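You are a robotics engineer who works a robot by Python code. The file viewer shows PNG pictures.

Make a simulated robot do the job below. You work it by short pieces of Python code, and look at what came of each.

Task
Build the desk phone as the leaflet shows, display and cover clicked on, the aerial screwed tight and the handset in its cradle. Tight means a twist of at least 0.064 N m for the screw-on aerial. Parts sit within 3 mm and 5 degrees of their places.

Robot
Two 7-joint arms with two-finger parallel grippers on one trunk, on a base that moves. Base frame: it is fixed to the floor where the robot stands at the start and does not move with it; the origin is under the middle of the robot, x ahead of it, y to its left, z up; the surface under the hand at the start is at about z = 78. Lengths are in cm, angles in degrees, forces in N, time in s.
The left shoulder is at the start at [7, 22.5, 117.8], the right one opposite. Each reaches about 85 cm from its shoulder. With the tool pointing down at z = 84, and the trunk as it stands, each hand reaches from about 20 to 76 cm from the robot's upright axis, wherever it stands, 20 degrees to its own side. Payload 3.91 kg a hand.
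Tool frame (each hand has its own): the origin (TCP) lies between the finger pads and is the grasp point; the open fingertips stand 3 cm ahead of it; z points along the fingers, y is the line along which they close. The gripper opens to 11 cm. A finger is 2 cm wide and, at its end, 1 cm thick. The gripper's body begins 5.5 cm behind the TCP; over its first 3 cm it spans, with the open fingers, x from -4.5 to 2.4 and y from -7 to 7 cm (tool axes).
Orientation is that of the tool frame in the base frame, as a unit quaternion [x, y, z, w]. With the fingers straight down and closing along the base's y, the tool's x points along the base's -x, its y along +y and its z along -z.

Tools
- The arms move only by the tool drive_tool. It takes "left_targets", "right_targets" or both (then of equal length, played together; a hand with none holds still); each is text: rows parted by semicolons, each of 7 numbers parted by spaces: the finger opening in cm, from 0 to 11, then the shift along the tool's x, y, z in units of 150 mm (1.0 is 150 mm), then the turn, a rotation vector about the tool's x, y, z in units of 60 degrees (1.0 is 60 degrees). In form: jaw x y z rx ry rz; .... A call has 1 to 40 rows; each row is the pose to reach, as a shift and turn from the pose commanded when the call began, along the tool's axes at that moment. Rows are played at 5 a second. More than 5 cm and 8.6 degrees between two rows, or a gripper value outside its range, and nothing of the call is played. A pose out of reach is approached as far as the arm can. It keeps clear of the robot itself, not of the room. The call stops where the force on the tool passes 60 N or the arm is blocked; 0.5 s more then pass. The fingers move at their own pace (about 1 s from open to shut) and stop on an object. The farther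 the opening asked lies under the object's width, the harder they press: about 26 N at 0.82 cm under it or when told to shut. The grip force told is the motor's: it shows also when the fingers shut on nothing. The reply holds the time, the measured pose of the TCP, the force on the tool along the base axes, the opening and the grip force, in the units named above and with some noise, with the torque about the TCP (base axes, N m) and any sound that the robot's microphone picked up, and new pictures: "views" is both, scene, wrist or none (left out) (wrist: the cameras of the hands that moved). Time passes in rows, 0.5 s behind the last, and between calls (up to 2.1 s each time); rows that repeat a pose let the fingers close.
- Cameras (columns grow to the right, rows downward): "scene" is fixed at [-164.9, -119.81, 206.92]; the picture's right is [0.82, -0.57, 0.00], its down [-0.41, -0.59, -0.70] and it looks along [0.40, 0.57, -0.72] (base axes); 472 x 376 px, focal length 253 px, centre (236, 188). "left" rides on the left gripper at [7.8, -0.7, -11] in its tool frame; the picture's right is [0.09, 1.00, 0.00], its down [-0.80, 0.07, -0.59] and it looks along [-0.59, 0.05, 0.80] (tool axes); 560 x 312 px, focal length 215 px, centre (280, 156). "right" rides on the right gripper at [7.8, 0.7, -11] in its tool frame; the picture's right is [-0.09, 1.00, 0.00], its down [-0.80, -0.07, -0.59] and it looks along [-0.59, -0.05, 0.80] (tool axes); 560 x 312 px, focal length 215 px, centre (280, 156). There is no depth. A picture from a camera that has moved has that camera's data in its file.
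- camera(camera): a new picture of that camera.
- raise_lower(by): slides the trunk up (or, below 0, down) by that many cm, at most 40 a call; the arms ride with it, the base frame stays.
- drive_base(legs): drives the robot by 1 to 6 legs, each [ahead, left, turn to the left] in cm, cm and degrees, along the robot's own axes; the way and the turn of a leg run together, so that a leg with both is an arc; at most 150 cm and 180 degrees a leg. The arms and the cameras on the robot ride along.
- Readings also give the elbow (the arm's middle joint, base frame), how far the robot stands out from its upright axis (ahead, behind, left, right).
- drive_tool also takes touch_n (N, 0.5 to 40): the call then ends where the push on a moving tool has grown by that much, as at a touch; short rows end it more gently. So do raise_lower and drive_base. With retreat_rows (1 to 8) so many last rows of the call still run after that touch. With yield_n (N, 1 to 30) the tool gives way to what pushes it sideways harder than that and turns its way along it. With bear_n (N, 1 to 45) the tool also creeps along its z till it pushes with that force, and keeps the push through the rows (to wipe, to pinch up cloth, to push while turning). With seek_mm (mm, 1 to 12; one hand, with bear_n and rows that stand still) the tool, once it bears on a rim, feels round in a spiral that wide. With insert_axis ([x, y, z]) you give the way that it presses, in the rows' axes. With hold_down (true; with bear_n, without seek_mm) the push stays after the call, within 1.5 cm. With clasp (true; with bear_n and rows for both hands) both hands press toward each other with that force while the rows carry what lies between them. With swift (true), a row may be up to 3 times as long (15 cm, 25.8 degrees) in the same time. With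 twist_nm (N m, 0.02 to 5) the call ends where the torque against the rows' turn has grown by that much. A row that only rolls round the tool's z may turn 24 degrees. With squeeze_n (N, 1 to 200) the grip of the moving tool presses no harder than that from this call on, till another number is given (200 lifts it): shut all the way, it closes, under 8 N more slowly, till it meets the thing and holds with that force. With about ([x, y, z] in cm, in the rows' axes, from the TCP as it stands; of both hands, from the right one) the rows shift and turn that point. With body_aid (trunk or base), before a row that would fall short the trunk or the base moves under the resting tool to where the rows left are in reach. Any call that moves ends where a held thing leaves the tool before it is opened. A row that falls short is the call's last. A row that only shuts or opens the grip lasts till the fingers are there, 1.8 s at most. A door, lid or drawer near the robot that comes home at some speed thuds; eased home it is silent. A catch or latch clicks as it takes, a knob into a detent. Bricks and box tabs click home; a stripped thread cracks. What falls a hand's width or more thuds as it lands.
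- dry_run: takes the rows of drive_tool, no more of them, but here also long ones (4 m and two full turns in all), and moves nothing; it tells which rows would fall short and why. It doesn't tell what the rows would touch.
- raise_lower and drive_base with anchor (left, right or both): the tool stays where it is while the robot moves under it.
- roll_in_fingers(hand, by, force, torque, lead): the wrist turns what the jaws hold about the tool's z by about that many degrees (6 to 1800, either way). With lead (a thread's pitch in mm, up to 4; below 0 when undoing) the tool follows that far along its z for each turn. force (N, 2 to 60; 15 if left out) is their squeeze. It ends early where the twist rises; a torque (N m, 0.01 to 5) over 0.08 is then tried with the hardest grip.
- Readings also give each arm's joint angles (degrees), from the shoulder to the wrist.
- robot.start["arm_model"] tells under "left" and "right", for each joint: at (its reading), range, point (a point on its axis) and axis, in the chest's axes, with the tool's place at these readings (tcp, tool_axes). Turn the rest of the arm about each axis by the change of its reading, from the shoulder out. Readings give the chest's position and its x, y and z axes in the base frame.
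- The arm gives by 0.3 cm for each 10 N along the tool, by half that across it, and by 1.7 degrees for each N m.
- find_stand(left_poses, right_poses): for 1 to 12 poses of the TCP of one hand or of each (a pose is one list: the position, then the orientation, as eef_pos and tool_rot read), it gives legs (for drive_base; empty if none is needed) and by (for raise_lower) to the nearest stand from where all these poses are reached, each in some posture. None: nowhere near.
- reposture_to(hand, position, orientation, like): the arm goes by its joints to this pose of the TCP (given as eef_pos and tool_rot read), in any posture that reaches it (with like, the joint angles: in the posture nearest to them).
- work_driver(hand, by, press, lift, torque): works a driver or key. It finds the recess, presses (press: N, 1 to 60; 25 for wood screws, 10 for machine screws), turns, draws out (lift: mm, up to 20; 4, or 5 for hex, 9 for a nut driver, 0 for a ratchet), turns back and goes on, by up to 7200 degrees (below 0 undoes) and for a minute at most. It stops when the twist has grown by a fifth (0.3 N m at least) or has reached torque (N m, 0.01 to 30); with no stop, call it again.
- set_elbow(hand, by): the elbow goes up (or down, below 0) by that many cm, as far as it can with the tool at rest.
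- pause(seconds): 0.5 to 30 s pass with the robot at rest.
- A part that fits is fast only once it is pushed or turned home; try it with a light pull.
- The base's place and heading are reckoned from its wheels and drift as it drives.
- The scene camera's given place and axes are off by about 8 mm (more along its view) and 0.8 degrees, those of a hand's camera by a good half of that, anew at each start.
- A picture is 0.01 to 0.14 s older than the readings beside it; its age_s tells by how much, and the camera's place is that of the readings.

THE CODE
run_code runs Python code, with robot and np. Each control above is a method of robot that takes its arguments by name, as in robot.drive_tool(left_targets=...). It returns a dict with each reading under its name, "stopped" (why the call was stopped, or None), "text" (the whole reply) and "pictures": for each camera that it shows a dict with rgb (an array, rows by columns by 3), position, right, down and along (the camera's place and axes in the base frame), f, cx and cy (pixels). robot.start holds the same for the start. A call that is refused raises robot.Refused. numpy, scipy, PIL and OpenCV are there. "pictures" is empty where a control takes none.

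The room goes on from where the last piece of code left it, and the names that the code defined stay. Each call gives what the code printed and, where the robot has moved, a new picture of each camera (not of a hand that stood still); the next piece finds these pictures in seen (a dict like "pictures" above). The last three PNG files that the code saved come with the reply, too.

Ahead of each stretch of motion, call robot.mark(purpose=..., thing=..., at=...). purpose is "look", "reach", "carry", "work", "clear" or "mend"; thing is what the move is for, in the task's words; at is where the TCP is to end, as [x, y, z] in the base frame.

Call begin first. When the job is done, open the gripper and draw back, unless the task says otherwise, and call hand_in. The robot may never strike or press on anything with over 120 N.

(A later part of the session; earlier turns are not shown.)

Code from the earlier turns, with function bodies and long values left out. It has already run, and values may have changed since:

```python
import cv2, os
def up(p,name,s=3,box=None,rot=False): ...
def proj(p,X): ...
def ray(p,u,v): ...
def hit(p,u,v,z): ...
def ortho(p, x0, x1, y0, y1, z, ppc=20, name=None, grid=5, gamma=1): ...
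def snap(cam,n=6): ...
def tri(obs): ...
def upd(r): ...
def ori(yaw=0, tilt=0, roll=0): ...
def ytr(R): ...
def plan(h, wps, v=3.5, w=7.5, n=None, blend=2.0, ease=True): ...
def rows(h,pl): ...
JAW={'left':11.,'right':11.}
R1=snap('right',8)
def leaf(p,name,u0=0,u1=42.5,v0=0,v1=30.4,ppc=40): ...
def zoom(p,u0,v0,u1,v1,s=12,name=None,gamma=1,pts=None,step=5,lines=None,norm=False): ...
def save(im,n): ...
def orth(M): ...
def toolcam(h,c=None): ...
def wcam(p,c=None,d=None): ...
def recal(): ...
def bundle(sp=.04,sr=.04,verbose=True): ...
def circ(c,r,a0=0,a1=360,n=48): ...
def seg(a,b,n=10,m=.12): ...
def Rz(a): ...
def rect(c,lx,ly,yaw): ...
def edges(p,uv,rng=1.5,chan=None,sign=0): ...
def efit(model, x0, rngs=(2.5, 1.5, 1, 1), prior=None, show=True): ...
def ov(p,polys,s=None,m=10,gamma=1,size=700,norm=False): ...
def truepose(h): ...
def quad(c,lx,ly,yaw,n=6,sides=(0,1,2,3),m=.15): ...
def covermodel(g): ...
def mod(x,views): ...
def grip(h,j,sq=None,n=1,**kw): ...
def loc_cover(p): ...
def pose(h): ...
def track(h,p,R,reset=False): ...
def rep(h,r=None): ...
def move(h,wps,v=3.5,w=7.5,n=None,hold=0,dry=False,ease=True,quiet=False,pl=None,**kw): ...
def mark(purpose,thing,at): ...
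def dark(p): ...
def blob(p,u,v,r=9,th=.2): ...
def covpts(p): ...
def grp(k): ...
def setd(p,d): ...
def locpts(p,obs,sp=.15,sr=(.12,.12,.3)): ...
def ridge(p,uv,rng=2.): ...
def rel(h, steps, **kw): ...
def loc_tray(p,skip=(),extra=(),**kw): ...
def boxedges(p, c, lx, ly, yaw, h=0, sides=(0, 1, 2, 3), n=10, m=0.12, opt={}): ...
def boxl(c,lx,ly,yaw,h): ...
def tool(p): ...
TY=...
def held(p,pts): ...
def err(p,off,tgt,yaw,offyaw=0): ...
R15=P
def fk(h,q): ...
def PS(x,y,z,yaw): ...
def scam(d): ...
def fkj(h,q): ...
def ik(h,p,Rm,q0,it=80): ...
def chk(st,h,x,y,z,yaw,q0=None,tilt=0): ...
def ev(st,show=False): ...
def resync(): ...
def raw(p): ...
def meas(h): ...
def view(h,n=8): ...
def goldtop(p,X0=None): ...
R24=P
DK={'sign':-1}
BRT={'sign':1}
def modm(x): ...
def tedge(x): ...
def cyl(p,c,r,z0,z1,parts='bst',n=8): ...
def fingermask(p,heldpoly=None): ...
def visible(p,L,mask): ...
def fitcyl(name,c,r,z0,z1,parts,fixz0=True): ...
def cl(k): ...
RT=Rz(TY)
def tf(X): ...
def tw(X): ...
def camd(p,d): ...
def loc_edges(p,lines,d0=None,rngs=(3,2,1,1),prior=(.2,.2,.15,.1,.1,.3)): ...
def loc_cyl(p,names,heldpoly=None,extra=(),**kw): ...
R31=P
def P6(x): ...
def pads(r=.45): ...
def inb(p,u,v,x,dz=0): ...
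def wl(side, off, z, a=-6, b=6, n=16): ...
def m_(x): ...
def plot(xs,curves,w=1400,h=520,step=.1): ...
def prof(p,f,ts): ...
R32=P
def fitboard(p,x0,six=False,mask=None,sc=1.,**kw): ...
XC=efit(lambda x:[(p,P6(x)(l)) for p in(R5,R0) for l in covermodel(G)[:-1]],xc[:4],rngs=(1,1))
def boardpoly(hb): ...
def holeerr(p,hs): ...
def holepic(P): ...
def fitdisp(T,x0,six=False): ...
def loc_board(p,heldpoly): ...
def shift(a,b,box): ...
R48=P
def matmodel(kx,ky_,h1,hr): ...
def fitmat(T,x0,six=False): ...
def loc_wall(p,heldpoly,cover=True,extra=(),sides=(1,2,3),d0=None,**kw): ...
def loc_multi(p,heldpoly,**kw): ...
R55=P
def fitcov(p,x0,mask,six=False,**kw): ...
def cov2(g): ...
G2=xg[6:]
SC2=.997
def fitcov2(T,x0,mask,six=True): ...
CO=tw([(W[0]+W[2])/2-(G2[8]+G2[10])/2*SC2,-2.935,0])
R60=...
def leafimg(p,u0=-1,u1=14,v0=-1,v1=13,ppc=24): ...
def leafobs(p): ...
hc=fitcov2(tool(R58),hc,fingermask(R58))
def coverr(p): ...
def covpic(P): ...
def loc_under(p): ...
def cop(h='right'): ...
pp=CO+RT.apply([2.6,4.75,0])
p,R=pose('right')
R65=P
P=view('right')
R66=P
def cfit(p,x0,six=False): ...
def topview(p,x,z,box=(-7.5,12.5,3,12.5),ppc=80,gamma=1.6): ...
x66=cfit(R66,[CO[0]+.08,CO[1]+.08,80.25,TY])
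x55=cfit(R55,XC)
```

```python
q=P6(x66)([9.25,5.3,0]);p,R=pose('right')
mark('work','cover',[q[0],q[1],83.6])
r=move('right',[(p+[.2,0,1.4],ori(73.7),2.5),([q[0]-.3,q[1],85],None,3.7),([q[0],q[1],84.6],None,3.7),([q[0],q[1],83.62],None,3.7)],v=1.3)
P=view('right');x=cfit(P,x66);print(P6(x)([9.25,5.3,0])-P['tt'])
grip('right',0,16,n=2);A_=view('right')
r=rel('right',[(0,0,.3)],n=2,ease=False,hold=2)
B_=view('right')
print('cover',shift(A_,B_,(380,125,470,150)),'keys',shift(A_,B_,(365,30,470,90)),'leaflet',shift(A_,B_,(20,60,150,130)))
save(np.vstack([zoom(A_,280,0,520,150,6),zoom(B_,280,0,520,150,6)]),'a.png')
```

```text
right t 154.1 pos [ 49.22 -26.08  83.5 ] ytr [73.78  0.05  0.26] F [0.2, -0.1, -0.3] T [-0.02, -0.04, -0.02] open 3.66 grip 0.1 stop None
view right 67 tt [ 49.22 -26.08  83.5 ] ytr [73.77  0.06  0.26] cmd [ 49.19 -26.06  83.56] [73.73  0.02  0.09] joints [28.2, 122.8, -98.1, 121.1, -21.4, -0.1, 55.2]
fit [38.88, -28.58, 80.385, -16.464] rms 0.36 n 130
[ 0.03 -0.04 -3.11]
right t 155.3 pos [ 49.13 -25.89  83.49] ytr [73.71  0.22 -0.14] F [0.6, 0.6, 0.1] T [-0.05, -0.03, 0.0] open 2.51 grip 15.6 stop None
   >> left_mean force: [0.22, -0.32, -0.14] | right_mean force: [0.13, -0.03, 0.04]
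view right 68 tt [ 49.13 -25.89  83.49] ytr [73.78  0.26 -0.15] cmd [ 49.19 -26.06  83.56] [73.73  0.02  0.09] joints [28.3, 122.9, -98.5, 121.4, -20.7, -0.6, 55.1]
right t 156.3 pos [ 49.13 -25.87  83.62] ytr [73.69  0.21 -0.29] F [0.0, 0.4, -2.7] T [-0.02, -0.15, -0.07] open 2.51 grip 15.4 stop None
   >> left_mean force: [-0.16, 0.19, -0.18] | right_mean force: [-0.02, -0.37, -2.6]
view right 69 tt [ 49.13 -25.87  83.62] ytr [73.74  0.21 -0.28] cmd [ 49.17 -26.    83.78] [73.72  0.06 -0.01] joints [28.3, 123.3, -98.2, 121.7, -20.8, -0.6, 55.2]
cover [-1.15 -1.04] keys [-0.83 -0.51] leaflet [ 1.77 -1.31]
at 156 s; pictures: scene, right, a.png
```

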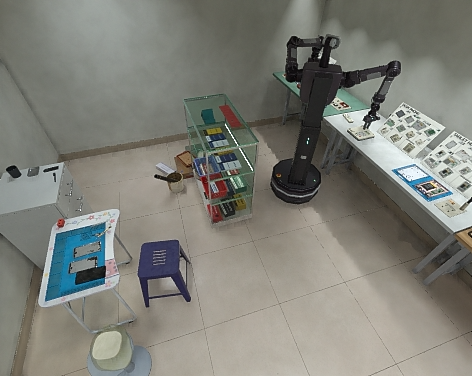

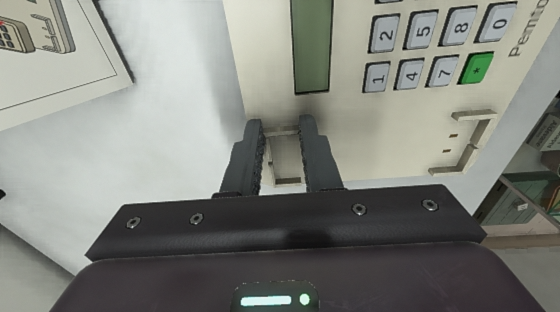

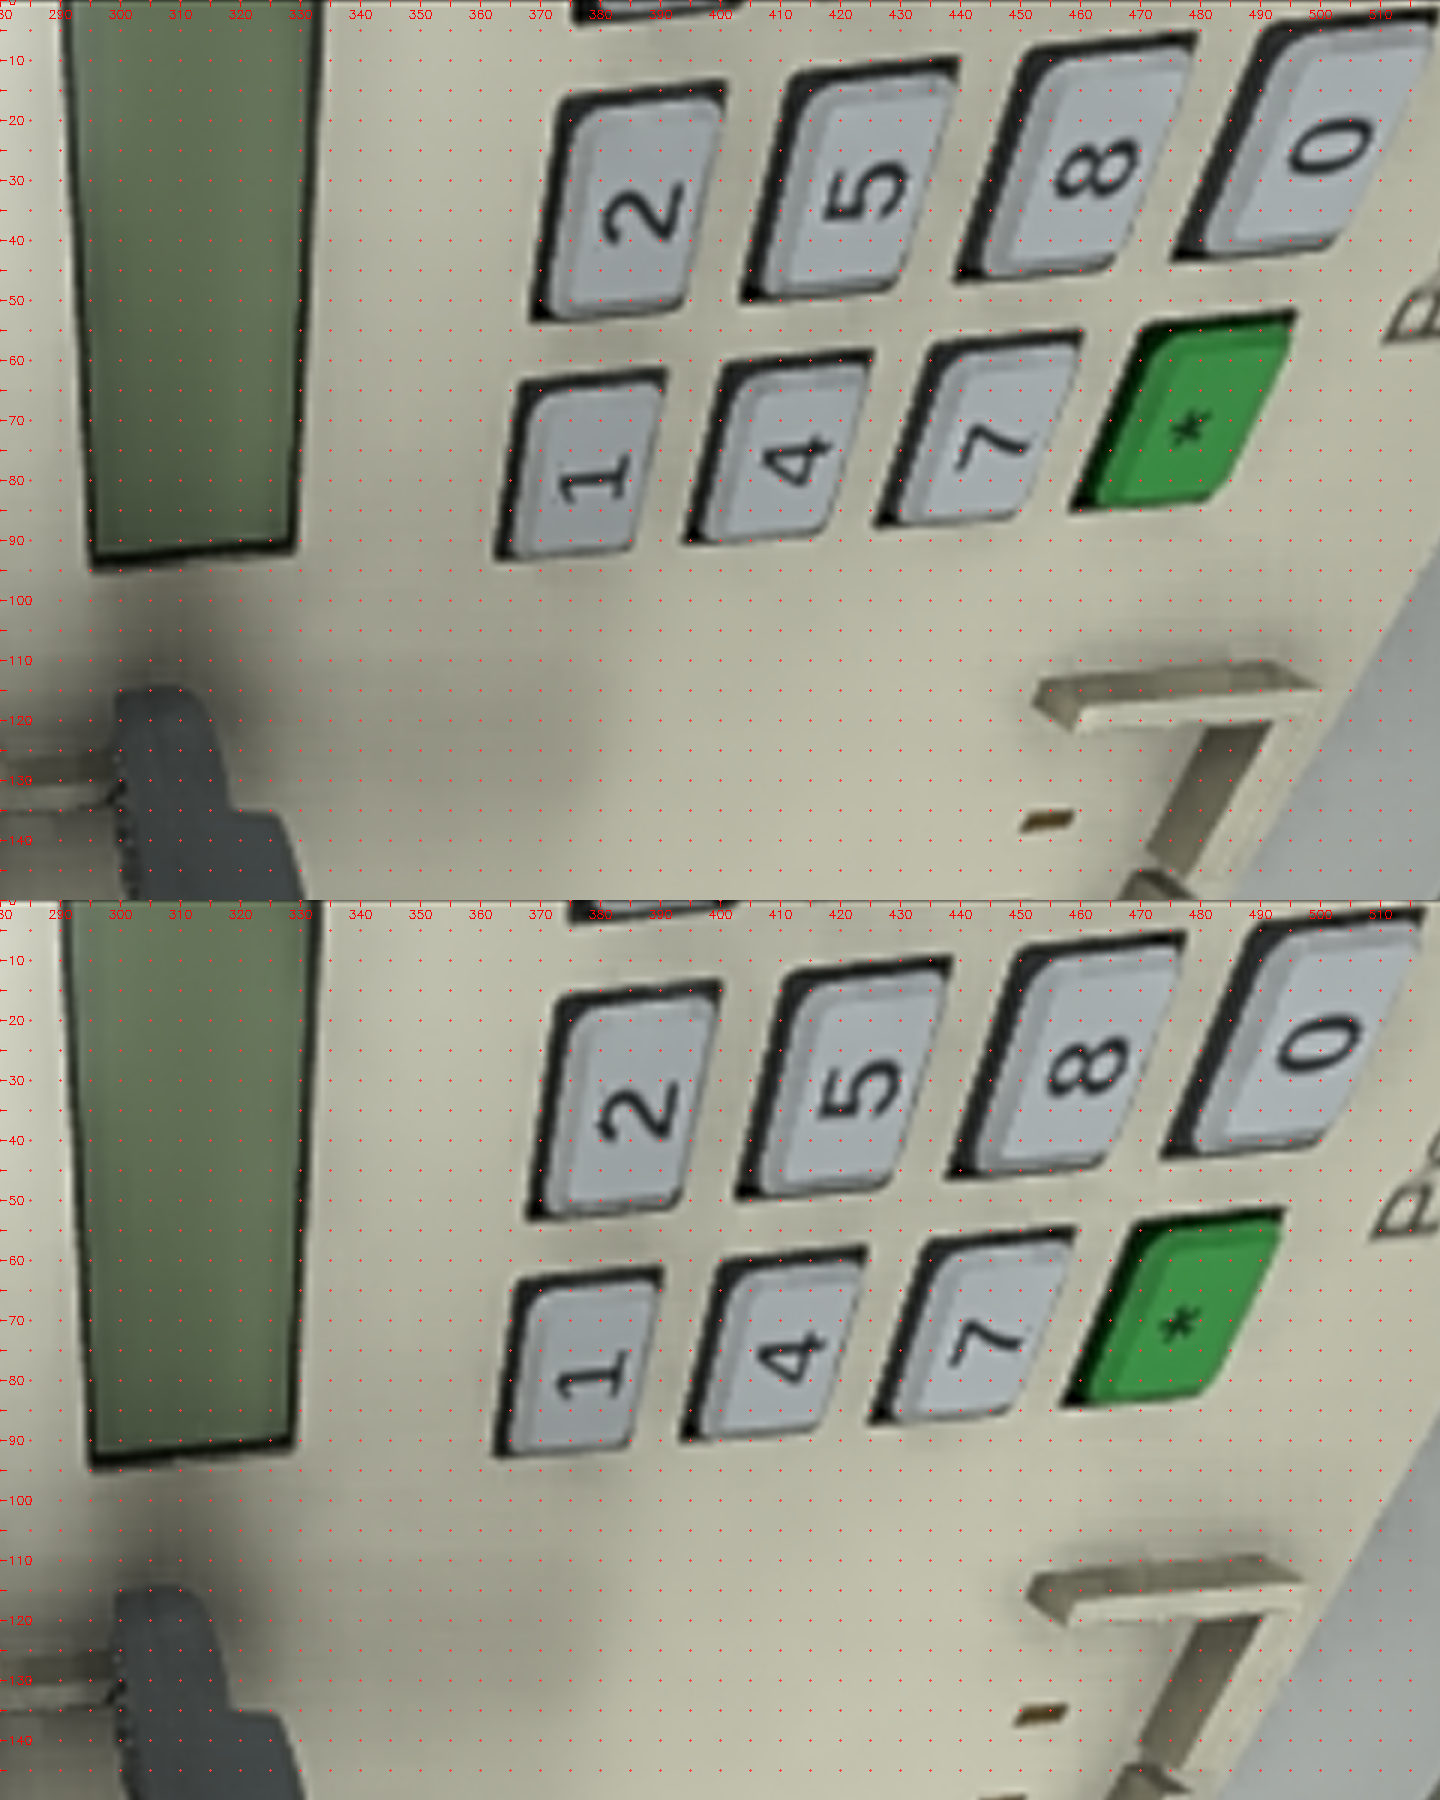

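```python
import inspect
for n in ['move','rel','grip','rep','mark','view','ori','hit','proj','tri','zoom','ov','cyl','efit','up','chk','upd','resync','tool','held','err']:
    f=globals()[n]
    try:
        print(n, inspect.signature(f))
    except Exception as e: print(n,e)
print(pose('right'), meas('right'), JAW)
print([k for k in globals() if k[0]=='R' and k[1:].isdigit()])
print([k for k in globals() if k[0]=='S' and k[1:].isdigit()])
```

```text
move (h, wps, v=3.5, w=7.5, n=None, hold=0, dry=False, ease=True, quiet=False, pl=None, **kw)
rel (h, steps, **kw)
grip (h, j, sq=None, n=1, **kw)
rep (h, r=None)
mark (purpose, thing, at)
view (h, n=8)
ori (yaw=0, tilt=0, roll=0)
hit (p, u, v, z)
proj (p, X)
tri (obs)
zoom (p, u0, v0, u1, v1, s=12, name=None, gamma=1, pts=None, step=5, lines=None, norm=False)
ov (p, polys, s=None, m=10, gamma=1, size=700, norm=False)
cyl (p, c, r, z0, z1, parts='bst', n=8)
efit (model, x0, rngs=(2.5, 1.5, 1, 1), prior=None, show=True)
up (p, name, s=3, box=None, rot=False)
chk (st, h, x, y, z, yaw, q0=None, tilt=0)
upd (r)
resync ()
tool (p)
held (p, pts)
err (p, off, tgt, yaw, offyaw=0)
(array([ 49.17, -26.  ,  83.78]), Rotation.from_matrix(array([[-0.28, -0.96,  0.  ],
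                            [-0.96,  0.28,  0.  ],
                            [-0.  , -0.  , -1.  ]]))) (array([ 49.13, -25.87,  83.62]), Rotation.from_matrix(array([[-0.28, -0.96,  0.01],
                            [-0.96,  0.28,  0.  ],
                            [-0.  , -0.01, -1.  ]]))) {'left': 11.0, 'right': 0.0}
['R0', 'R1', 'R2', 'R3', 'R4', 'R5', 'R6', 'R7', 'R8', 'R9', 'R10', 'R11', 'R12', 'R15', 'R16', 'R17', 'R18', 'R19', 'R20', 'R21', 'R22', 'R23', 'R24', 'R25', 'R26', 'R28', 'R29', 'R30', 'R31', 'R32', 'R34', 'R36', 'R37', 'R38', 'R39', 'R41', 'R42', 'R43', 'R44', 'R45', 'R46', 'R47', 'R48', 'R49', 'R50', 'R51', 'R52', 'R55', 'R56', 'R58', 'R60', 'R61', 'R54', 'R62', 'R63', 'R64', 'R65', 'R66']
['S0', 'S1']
at 156 s; pictures: none, as the robot has not moved
```

```python
A0=np.array([81.6,-28.5,78.0])
for k in [k for k in list(globals()) if k[0] in 'RS' and k[1:].isdigit()]:
    p=globals()[k]
    if not isinstance(p,dict) or 'rgb' not in p: continue
    a=proj(p,A0); b=proj(p,A0+[0,0,9])
    d=(A0-np.array(p['position']))@np.array(p['along'])
    H,W=p['rgb'].shape[:2]
    a=np.ravel(a); b=np.ravel(b)
    if d>0 and 0<a[0]<W and 0<a[1]<H:
        print(k,np.round(p['position'],1),a.round(0),b.round(0),round(d,1))
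```

```text
S0 [-164.9 -119.8  206.9] [392. 121.] [396. 112.] 243.2
R0 [ 30.  -34.2 120.3] [314. 209.] [319. 235.] 64.3
R1 [ 41.1 -49.5 106.5] [462.  34.] [477.  79.] 37.6
R5 [ 32.1 -28.3  99.5] [365. 272.] [381. 325.] 44.9
R6 [ 39.9 -20.1  94.2] [321. 291.] [330. 361.] 38.0
R7 [ 40.1 -20.   93.1] [321. 298.] [331. 371.] 37.0
R8 [ 40.  -20.   92.8] [321. 301.] [331. 375.] 36.8
R9 [ 37.1 -24.5  98.1] [330. 273.] [340. 330.] 42.2
R15 [ 33.4 -34.5 102.6] [130. 238.] [ 99. 287.] 42.6
S1 [-164.9 -119.8  206.9] [392. 121.] [396. 112.] 243.2
R20 [ 40.1 -37.2  96.7] [  9. 210.] [-83. 283.] 28.4
R24 [ 36.5 -34.   98.4] [ 59. 227.] [ -1. 290.] 33.8
R31 [ 61.2 -20.2  99.6] [277. 190.] [276. 250.] 30.4
R32 [ 63.6 -21.   92.9] [277. 218.] [276. 315.] 23.6
R34 [ 63.5 -21.1  91.8] [276. 228.] [275. 337.] 22.7
R36 [ 33.3 -26.3  94.6] [360. 298.] [377. 363.] 40.7
R37 [ 33.4 -26.5  93.6] [363. 304.] [381. 373.] 39.8
R38 [ 33.4 -26.5  93.2] [364. 306.] [383. 376.] 39.5
R39 [ 33.4 -26.5  93.2] [363. 307.] [382. 376.] 39.5
R41 [ 34.1 -25.5  96.7] [335. 288.] [346. 347.] 42.6
R44 [ 43.  -37.8  95.7] [ 22. 215.] [-70. 293.] 27.4
R45 [ 42.9 -37.7  93.9] [  8. 229.] [-96. 319.] 26.0
R46 [ 42.9 -37.6  93.2] [  1. 231.] [-110.  324.] 25.4
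R47 [ 42.8 -37.6  93.4] [  7. 232.] [-98. 324.] 25.8
R48 [ 70.9 -14.7  96.7] [72. 62.] [-73. 108.] 17.6
R49 [ 73.4 -14.2  93.5] [18. 32.] [-283.   74.] 13.5
R51 [ 31.2 -25.9  94.9] [364. 292.] [382. 353.] 42.6
R52 [ 31.6 -25.9  94.2] [358. 305.] [374. 370.] 41.5
R55 [ 32.3 -35.4  97.5] [308. 287.] [313. 343.] 45.4
R56 [ 41.7 -61.6  94.2] [151. 303.] [123. 370.] 40.2
R60 [ 46.2 -36.8  96.2] [ 40. 199.] [-49. 274.] 26.9
R61 [ 46.1 -36.9  94.3] [ 24. 214.] [-77. 302.] 25.3
R54 [ 31.6 -26.   93.4] [364. 308.] [383. 375.] 40.7
R62 [ 46.  -37.   93.7] [ 19. 219.] [-88. 311.] 24.8
R63 [ 46.1 -36.8  93.8] [ 22. 221.] [-84. 313.] 24.9
R64 [ 46.2 -36.6  93.8] [ 21. 220.] [-86. 312.] 24.8
at 156 s; pictures: none, as the robot has not moved
```

```python
up(R31,'a.png',2.5,rot=True); up(R48,'b.png',2.5,rot=True); up(R32,'c.png',2.5,rot=True)
```

```text
at 156 s; pictures: a.png, b.png, c.png
```

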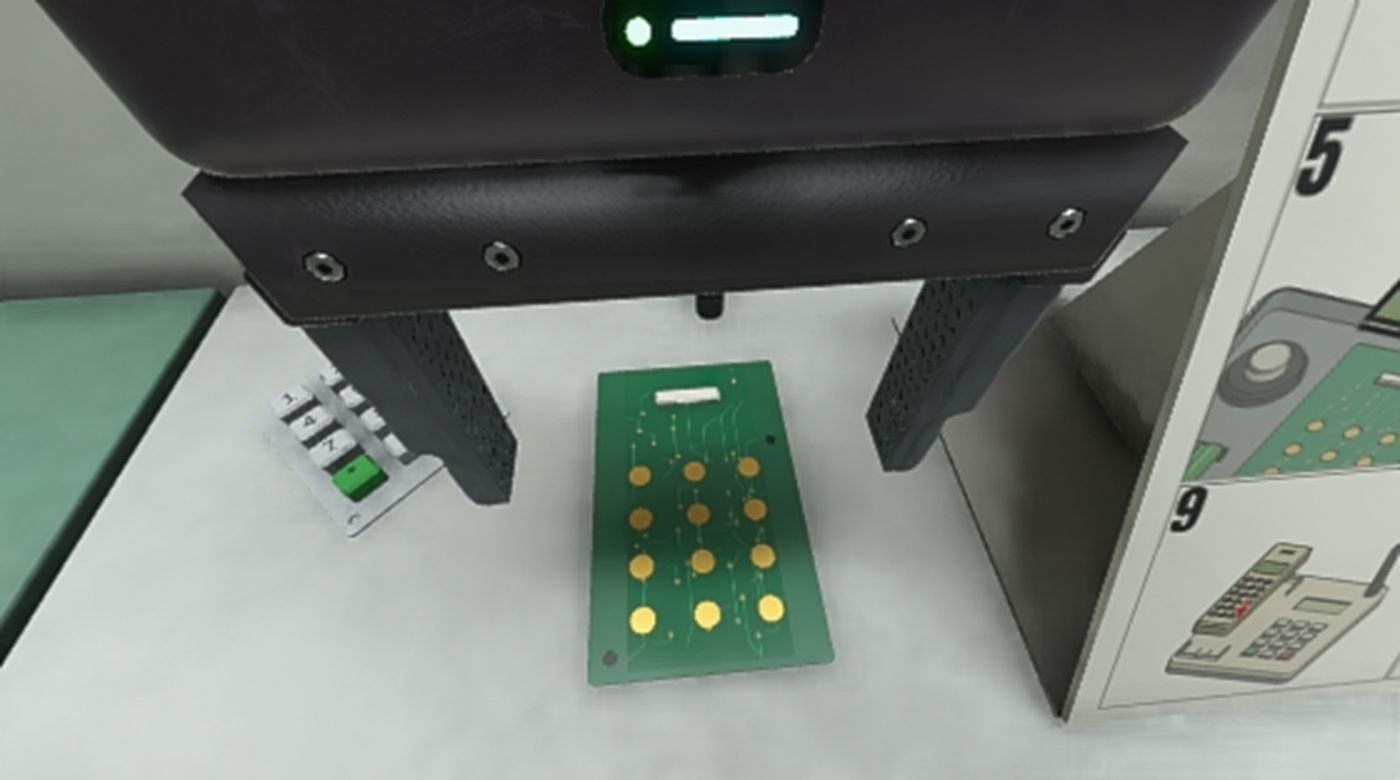

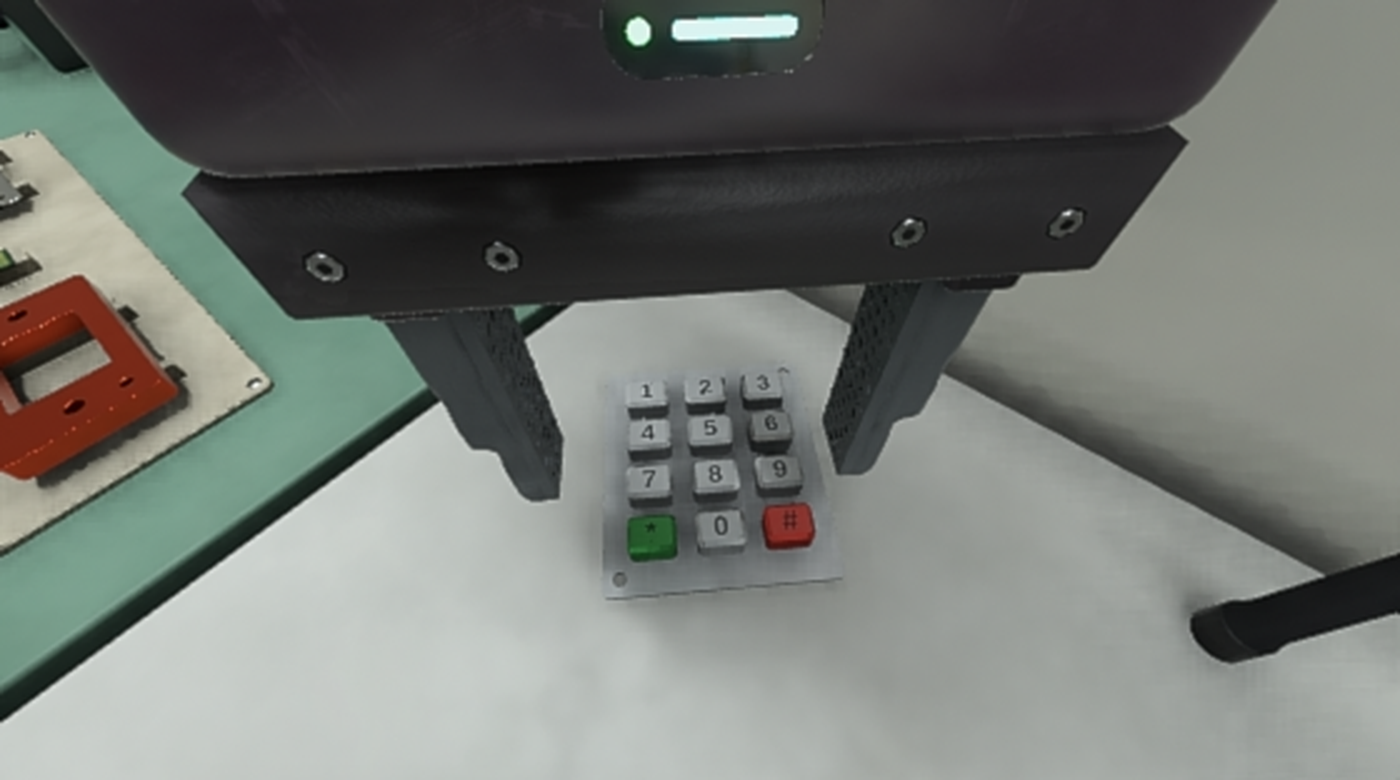

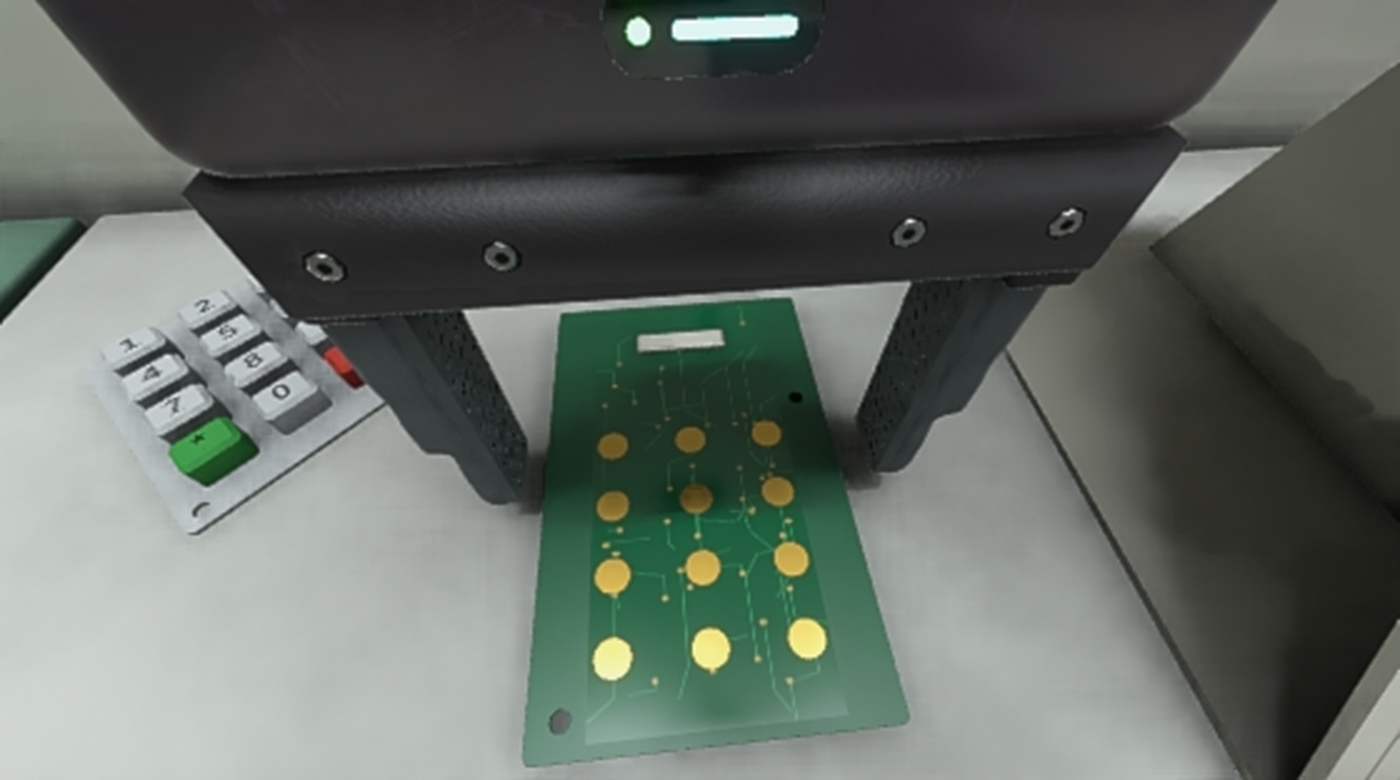

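```python
zoom(R48,0,35,100,100,10,'a.png',gamma=0.6)
zoom(R31,262,175,292,200,24,'b.png',gamma=0.6)
zoom(R1,440,15,500,100,10,'c.png',gamma=0.7)
```

```text
at 156 s; pictures: a.png, b.png, c.png
```

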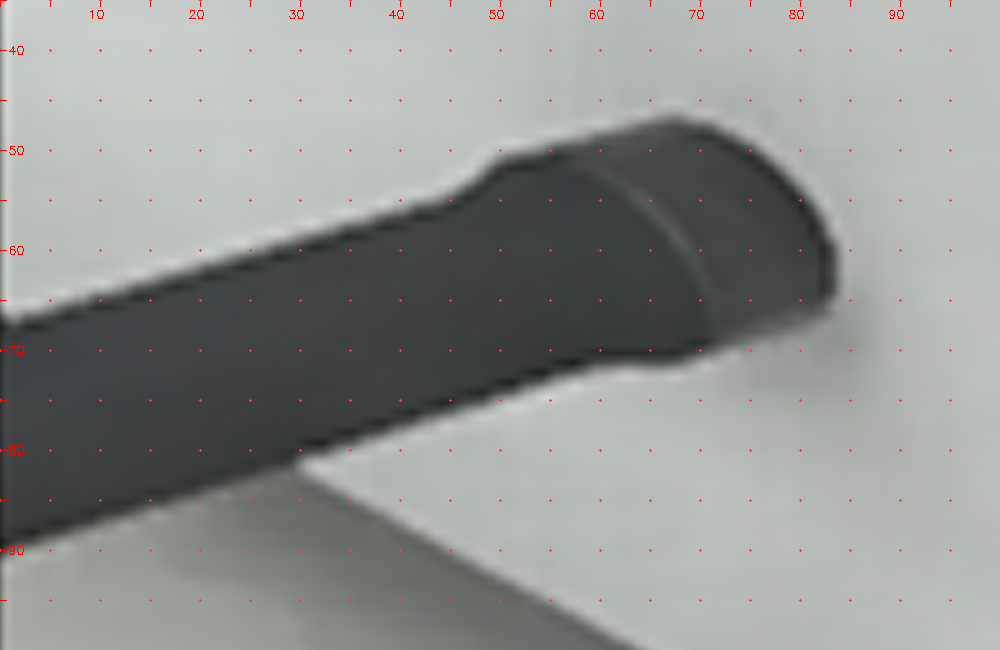

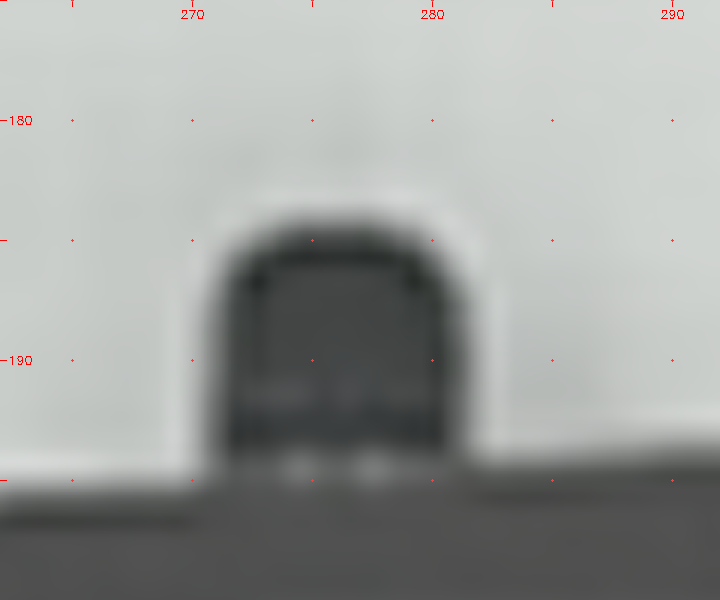

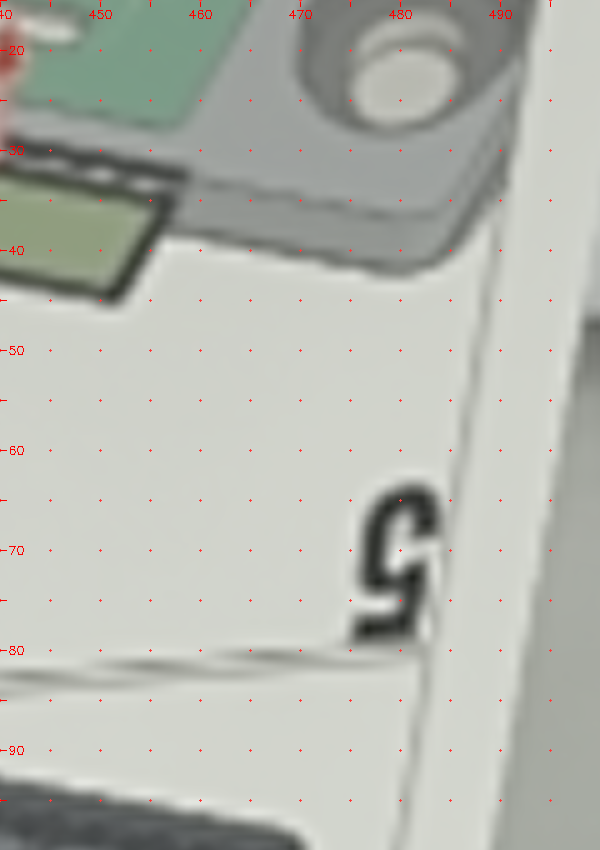

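```python
zoom(R15,80,220,150,312,9,'a.png',gamma=0.7)
zoom(R24,0,210,80,312,8,'b.png',gamma=0.7)
zoom(R60,0,185,60,260,10,'c.png',gamma=0.7)
import dis
print(cyl.__doc__, efit.__doc__)
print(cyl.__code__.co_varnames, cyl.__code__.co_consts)
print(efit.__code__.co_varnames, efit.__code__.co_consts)
print(DK,BRT)
print(cyl(R48,(81.6,-28.5),0.75,78,79.3))
```

```text
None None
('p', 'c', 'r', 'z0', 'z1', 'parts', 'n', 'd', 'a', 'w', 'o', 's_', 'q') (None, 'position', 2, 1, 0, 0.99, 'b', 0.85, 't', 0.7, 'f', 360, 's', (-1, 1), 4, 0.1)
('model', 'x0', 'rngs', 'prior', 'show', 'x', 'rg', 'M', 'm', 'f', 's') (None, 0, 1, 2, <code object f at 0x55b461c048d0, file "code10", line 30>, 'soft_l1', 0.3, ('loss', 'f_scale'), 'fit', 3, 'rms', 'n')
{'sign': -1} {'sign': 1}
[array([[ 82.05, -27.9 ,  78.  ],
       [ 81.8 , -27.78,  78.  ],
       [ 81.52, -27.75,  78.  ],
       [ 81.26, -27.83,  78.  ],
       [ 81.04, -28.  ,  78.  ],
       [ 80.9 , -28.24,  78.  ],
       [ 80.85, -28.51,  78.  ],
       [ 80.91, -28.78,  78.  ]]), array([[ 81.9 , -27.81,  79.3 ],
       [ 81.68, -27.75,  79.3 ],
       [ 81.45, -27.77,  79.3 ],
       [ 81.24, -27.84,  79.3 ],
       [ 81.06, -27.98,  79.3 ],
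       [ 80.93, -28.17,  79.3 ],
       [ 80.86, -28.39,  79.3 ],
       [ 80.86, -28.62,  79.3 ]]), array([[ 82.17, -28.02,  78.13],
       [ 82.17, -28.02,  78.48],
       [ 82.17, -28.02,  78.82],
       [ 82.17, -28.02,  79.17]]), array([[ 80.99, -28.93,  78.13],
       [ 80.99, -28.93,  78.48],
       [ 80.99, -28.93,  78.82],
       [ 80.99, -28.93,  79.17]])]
at 156 s; pictures: a.png, b.png, c.png
```

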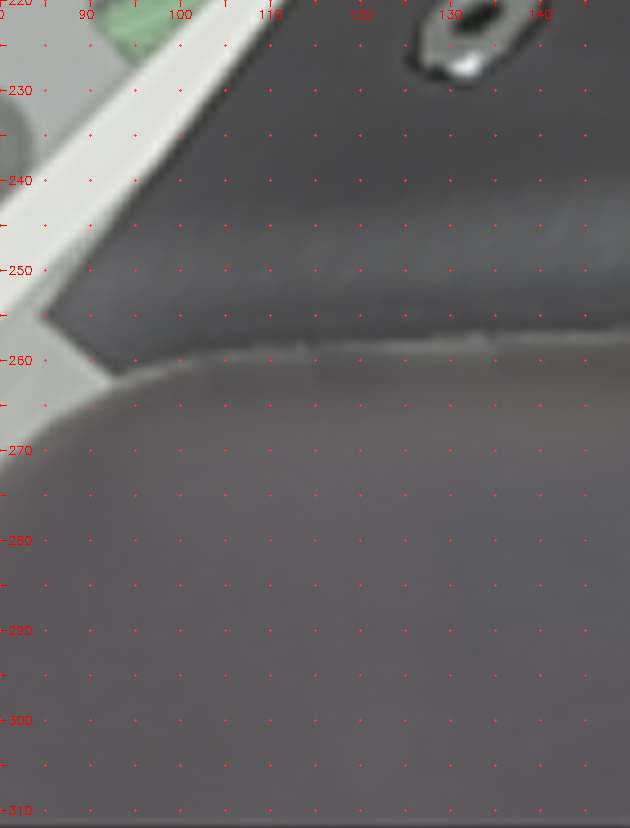

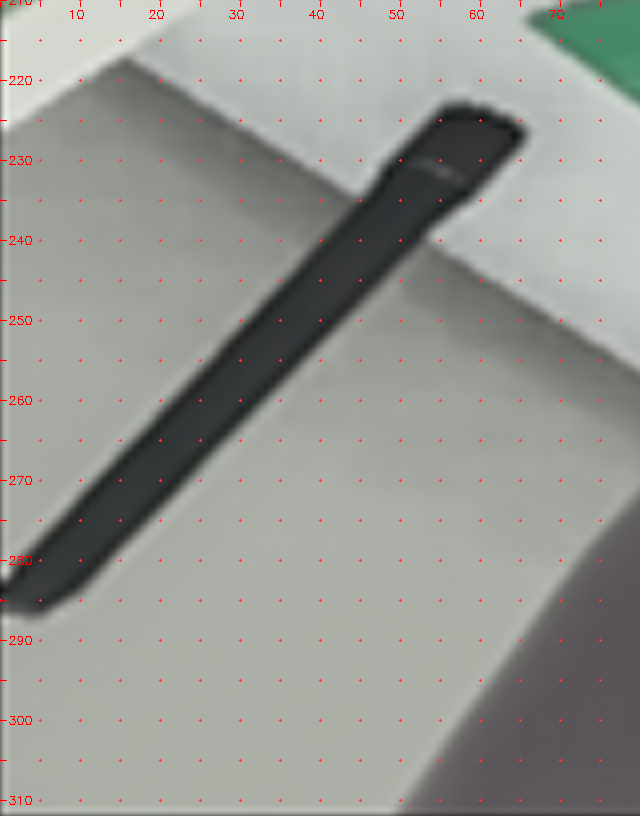

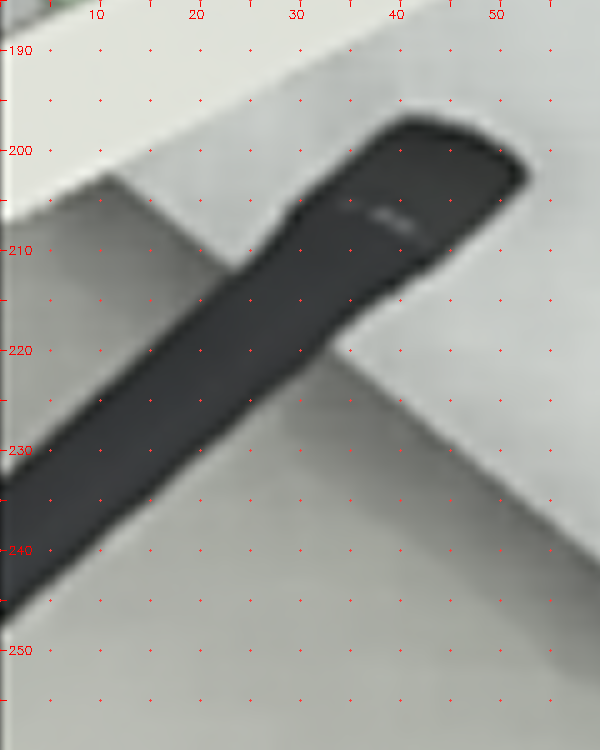

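```python
b=boxedges(R48,np.array([80,-11,78.5]),2,2,0,0.5)
print(type(b),len(b),[type(x) for x in b[0]], b[0][1].shape, b[0][2:] )
def aer(p,c,rc,rs,z0,ztop,zs=(1.9,None),opt={}):
    M=[(p,l,opt) for l in cyl(p,c,rc,z0,z0+1.1,'bs')]
    M+=[(p,l,opt) for l in cyl(p,c,rs,z0+zs[0],ztop,'s')]
    return M
for nm,p,zt in [('48',R48,81.5),('60',R60,82.3),('24',R24,85.5)]:
    x=efit(lambda x:aer(p,x[:2],x[2],x[3],77.95,zt),[81.6,-28.5,0.75,0.55],rngs=(4,2.5,1.5,1,1))
    print(nm,x)
    if nm=='24': x24=x
    if nm=='48': x48=x
x=efit(lambda x:[(R31,l,{}) for l in cyl(R31,x[:2],x[2],77.95,78.6,'bs')],[81.6,-28.5,0.75],rngs=(3,2,1,1)); print(x)
def aerl(p,c,rc,rs,z0,H,hc=1.2):
    return [circ((c[0],c[1],z0),rc),circ((c[0],c[1],z0+hc),rc),circ((c[0],c[1],z0+H),rs)]+cyl(p,c,rs,z0+hc,z0+H,'s')
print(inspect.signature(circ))
save(ov(R24,aerl(R24,x24[:2],x24[2],x24[3],77.95,8.3),size=900),'a.png')
save(ov(R48,aerl(R48,x48[:2],x48[2],x48[3],77.95,3.5),size=900,gamma=0.6),'b.png')
```

```text
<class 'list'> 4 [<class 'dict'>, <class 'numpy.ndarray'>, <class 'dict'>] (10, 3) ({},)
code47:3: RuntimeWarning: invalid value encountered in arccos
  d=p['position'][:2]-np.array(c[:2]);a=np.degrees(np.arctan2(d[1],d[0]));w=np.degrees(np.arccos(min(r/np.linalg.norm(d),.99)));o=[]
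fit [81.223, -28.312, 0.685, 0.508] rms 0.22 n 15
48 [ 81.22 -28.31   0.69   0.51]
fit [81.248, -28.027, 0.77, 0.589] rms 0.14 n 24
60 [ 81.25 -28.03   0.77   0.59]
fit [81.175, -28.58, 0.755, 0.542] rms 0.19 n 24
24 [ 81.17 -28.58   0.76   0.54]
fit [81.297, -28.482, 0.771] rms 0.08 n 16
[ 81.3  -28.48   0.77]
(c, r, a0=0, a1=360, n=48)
at 156 s; pictures: a.png, b.png
```

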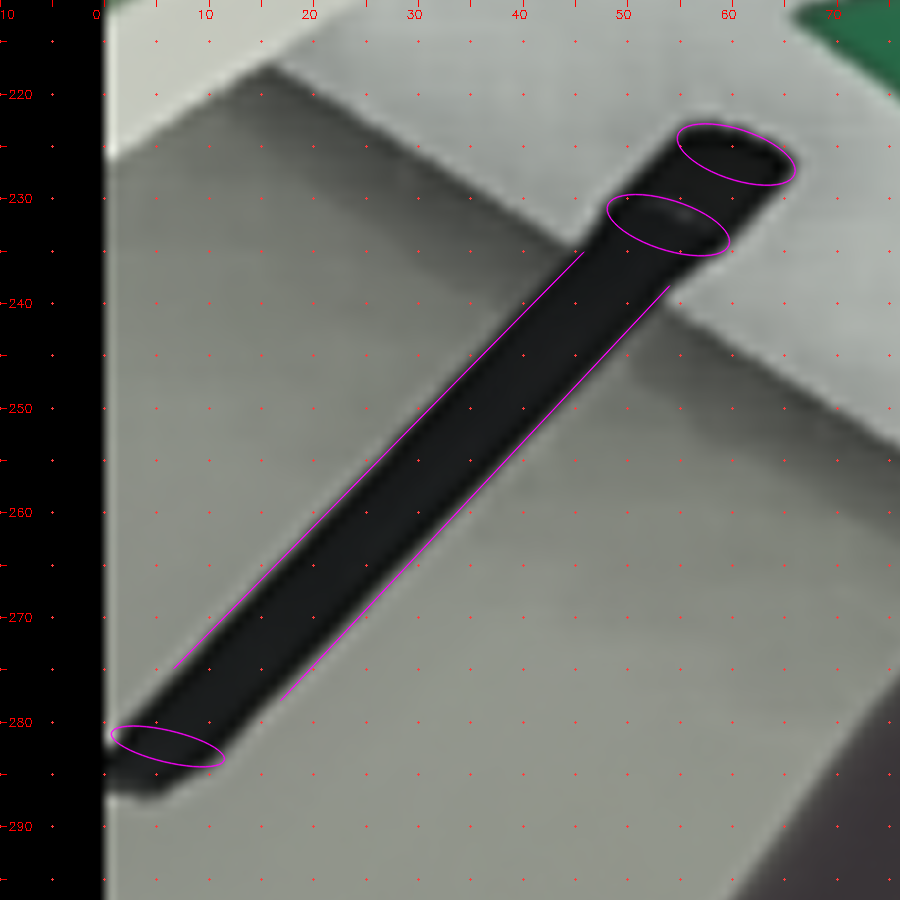

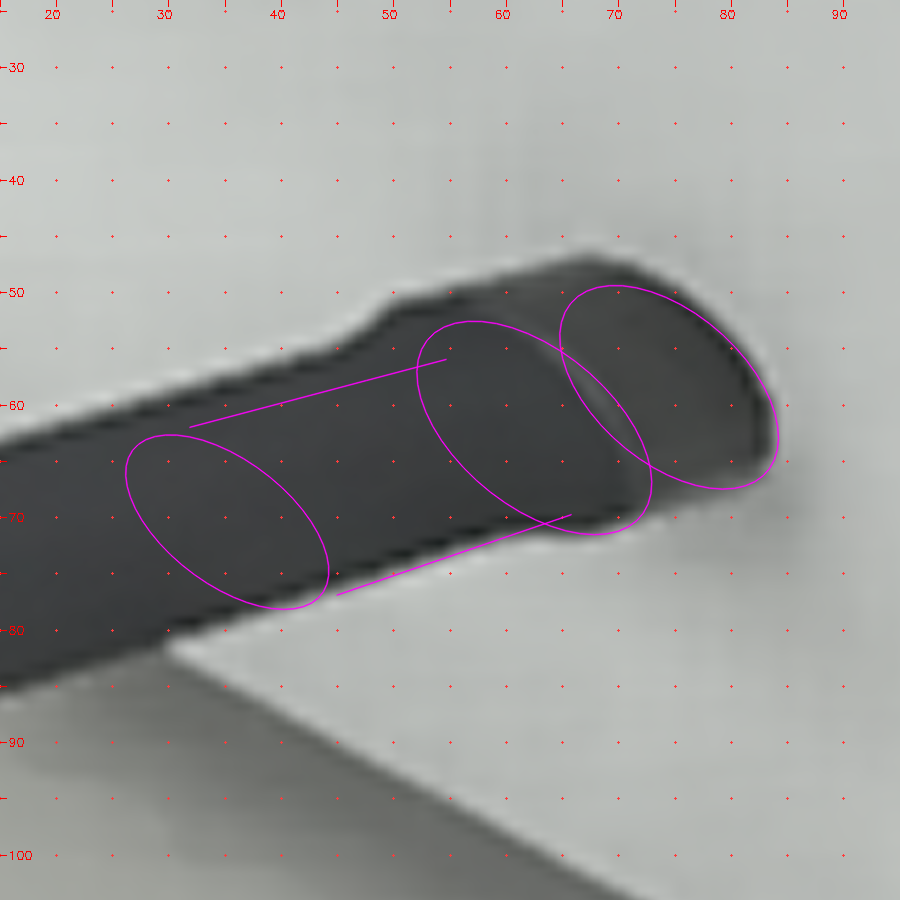

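```python
NV=np.array([0.961,-0.276,0]);MV=np.array([0.276,0.961,0]);UZ=np.array([0,0,1.])
def nm(n,m,z): return n*NV+m*MV+z*UZ
AE=np.array([81.3,-28.45,77.95]); print(AE@NV,AE@MV)
p0,R0_=pose('right')
mark('clear','cover',[p0[0],p0[1],87.0])
r=move('right',[(p0+[0,0,-0.25],R0_,0.0)],n=1)
r=grip('right',3.7)
```

```text
85.9815 -4.901649999999997
right t 156.9 pos [ 49.17 -25.84  83.55] ytr [73.56  0.22  0.23] F [0.5, 0.6, 0.3] T [0.05, 0.13, -0.09] open 2.51 grip 14.8 stop None
right t 157.7 pos [ 49.09 -25.85  83.44] ytr [73.62 -0.04 -0.14] F [0.2, 0.1, 0.3] T [0.05, 0.02, 0.01] open 3.72 grip 0.0 stop None
   >> left_mean force: [-0.05, 0.15, 0.27] | right_mean force: [-0.04, 0.05, -0.81]
at 158 s; pictures: scene, right
```

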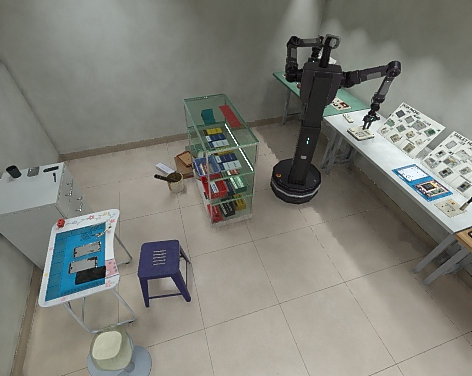

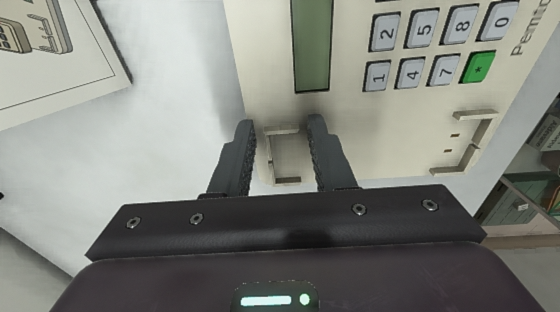

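```python
p0,R0_=pose('right')
RA=ori(-16)
W=[(p0+[0,0,3.0],R0_,3.7),(nm(63,-5.6,89),ori(8),4.5),(nm(80.5,-4.9,86.0),RA,4.5)]
r=move('right',W+[(nm(86,-4.9,84.0),RA,4.5),(nm(86,-4.9,88.0),RA,4.5)],dry=True)
print(r if not isinstance(r,dict) else r['text'])
for n_,z in [(63,89),(80.5,86),(86,84),(86,88)]:
    q=nm(n_,-4.9,z); print(chk((6.5,4.6,43.4,6),'right',q[0],q[1],q[2],-16))
# table back edge from R48 and R31
for p,uv in [(R48,[(559-790/2.5,311-290/2.5),(559-1320/2.5,311-572/2.5)]),(R31,[(559-240/2.5,311-287/2.5),(559-10/2.5,311-300/2.5),(559-1150/2.5,311-230/2.5)])]:
    for u,v in uv:
        q=hit(p,u,v,77.95); print(q.round(1), round(q@NV,1), round(q@MV,1))
zoom(seen['scene'],340,60,430,160,10,'a.png',step=10)
```

```text
19 every row is in reach
every row is in reach
(array([ 45.84, 118.81, -84.22, 112.2 , -51.47,   6.3 , 146.08]), np.float64(1.6280579355608324e-14), np.float64(25.918817550104137))
(array([ 43.27,  89.08, -70.05,  57.05, -66.94,  13.56, 120.01]), np.float64(7.105427357601002e-15), np.float64(17.055716459823316))
(array([  73.28,   68.87, -123.02,   25.61,  -57.93,   38.91,  119.56]), np.float64(5.123796534383003e-14), np.float64(23.610714206448293))
(array([  83.64,   72.39, -123.41,   28.75,  -66.8 ,   32.67,  113.2 ]), np.float64(1.5888218580782548e-14), np.float64(17.197693016959008))
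[ 91.1 -10.9  78. ] 90.6 14.7
[ 84.9 -32.   78. ] 90.4 -7.3
[92.8 -3.6 78. ] 90.2 22.2
[96.5  8.7 78. ] 90.3 35.0
[ 77.4 -57.3  78. ] 90.2 -33.7
at 158 s; pictures: scene, a.png
```

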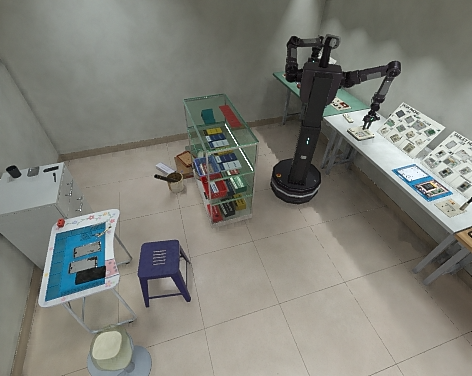

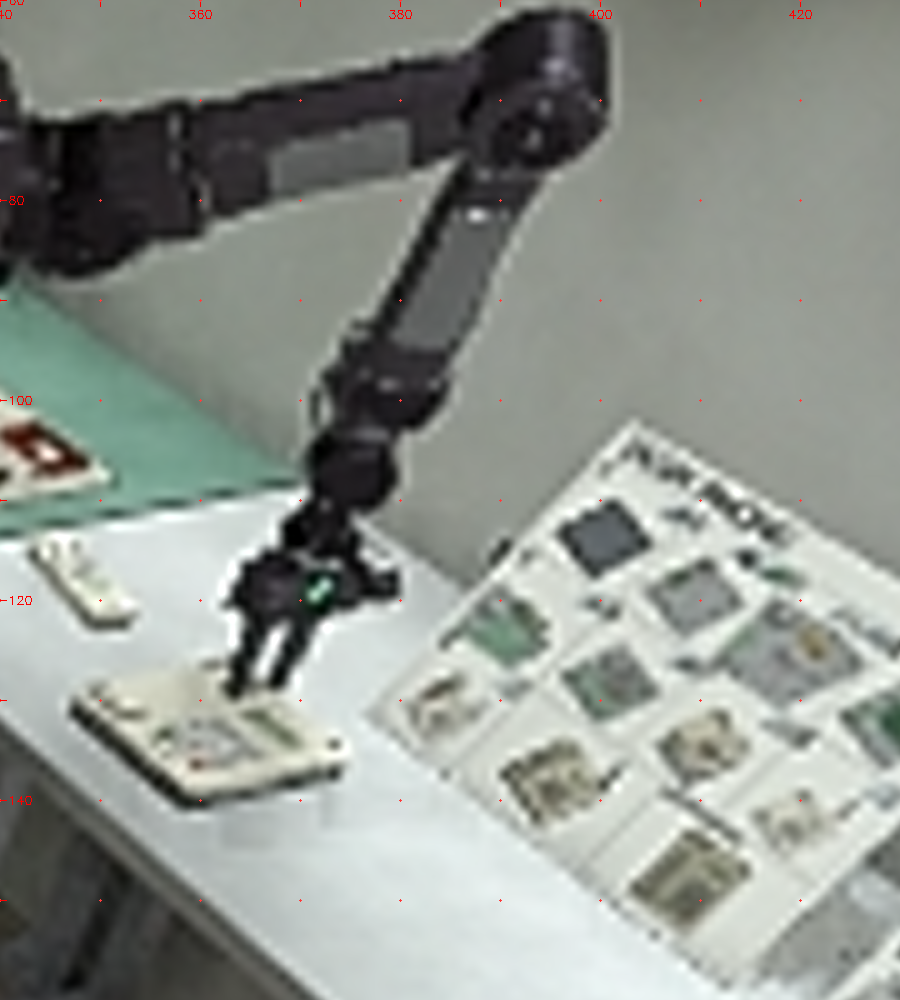

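```python
mark('reach','aerial',list(nm(86,-4.9,84.0)))
r=move('right',W)
print(r['text'][-900:])
R67=view('right'); up(R67,'a.png',2.5,rot=True)
```

```text
right t 161.4 pos [ 75.99 -26.85  86.05] ytr [-15.95  -0.07   0.07] F [0.1, -0.1, -0.4] T [0.01, -0.02, -0.03] open 4.38 grip 0.1 stop None
 161.4
left_eef_pos: [42.41, 42.61, 112.82]
left_tool_rot: [-0.367, 0.93, 0.0, -0.001]
left_force: [-1.3, 0.2, 0.0]
left_ft_torque: [-0.01, 0.02, 0.01]
left_opening: 10.98
left_grip_force: 0.1
left_joint angles: [122.8, 8.8, -111.1, 76.2, -83.5, 34.9, 153.4]
left_elbow: [12.83, 45.07, 139.57]
right_eef_pos: [75.76, -27.37, 86.06]
right_tool_rot: [0.143, 0.99, 0.0, -0.001]
right_force: [0.1, -0.1, -0.4]
right_ft_torque: [0.01, -0.02, -0.03]
right_opening: 4.38
right_grip_force: 0.1
right_joint angles: [38.8, 90.2, -65.6, 59.1, -66.4, 13.6, 121.3]
right_elbow: [48.48, -28.01, 123.09]
right joints allow a turn about the tool's z of: [50.0, -290.0]
trunk travel left (down, up): [-73.5, 20.5]
robot x, y, heading: [6.31, 4.27, 42.9]
stands out: [57.7, 26.5, 32.4, 75.8]
chest position: [6.58, 4.38, 124.06]
chest axes: [[0.7298, 0.6837, -0.0034], [-0.6837, 0.7298, 0.0026], [0.0042, 0.0004, 1.0]]
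view right 70 tt [ 75.99 -26.85  86.05] ytr [-15.94  -0.02   0.15] cmd [ 76.   -26.91  86.01] [-15.99  -0.01   0.01] joints [38.8, 90.2, -65.6, 59.1, -66.4, 13.6, 121.3]
at 161 s; pictures: scene, right, a.png
```

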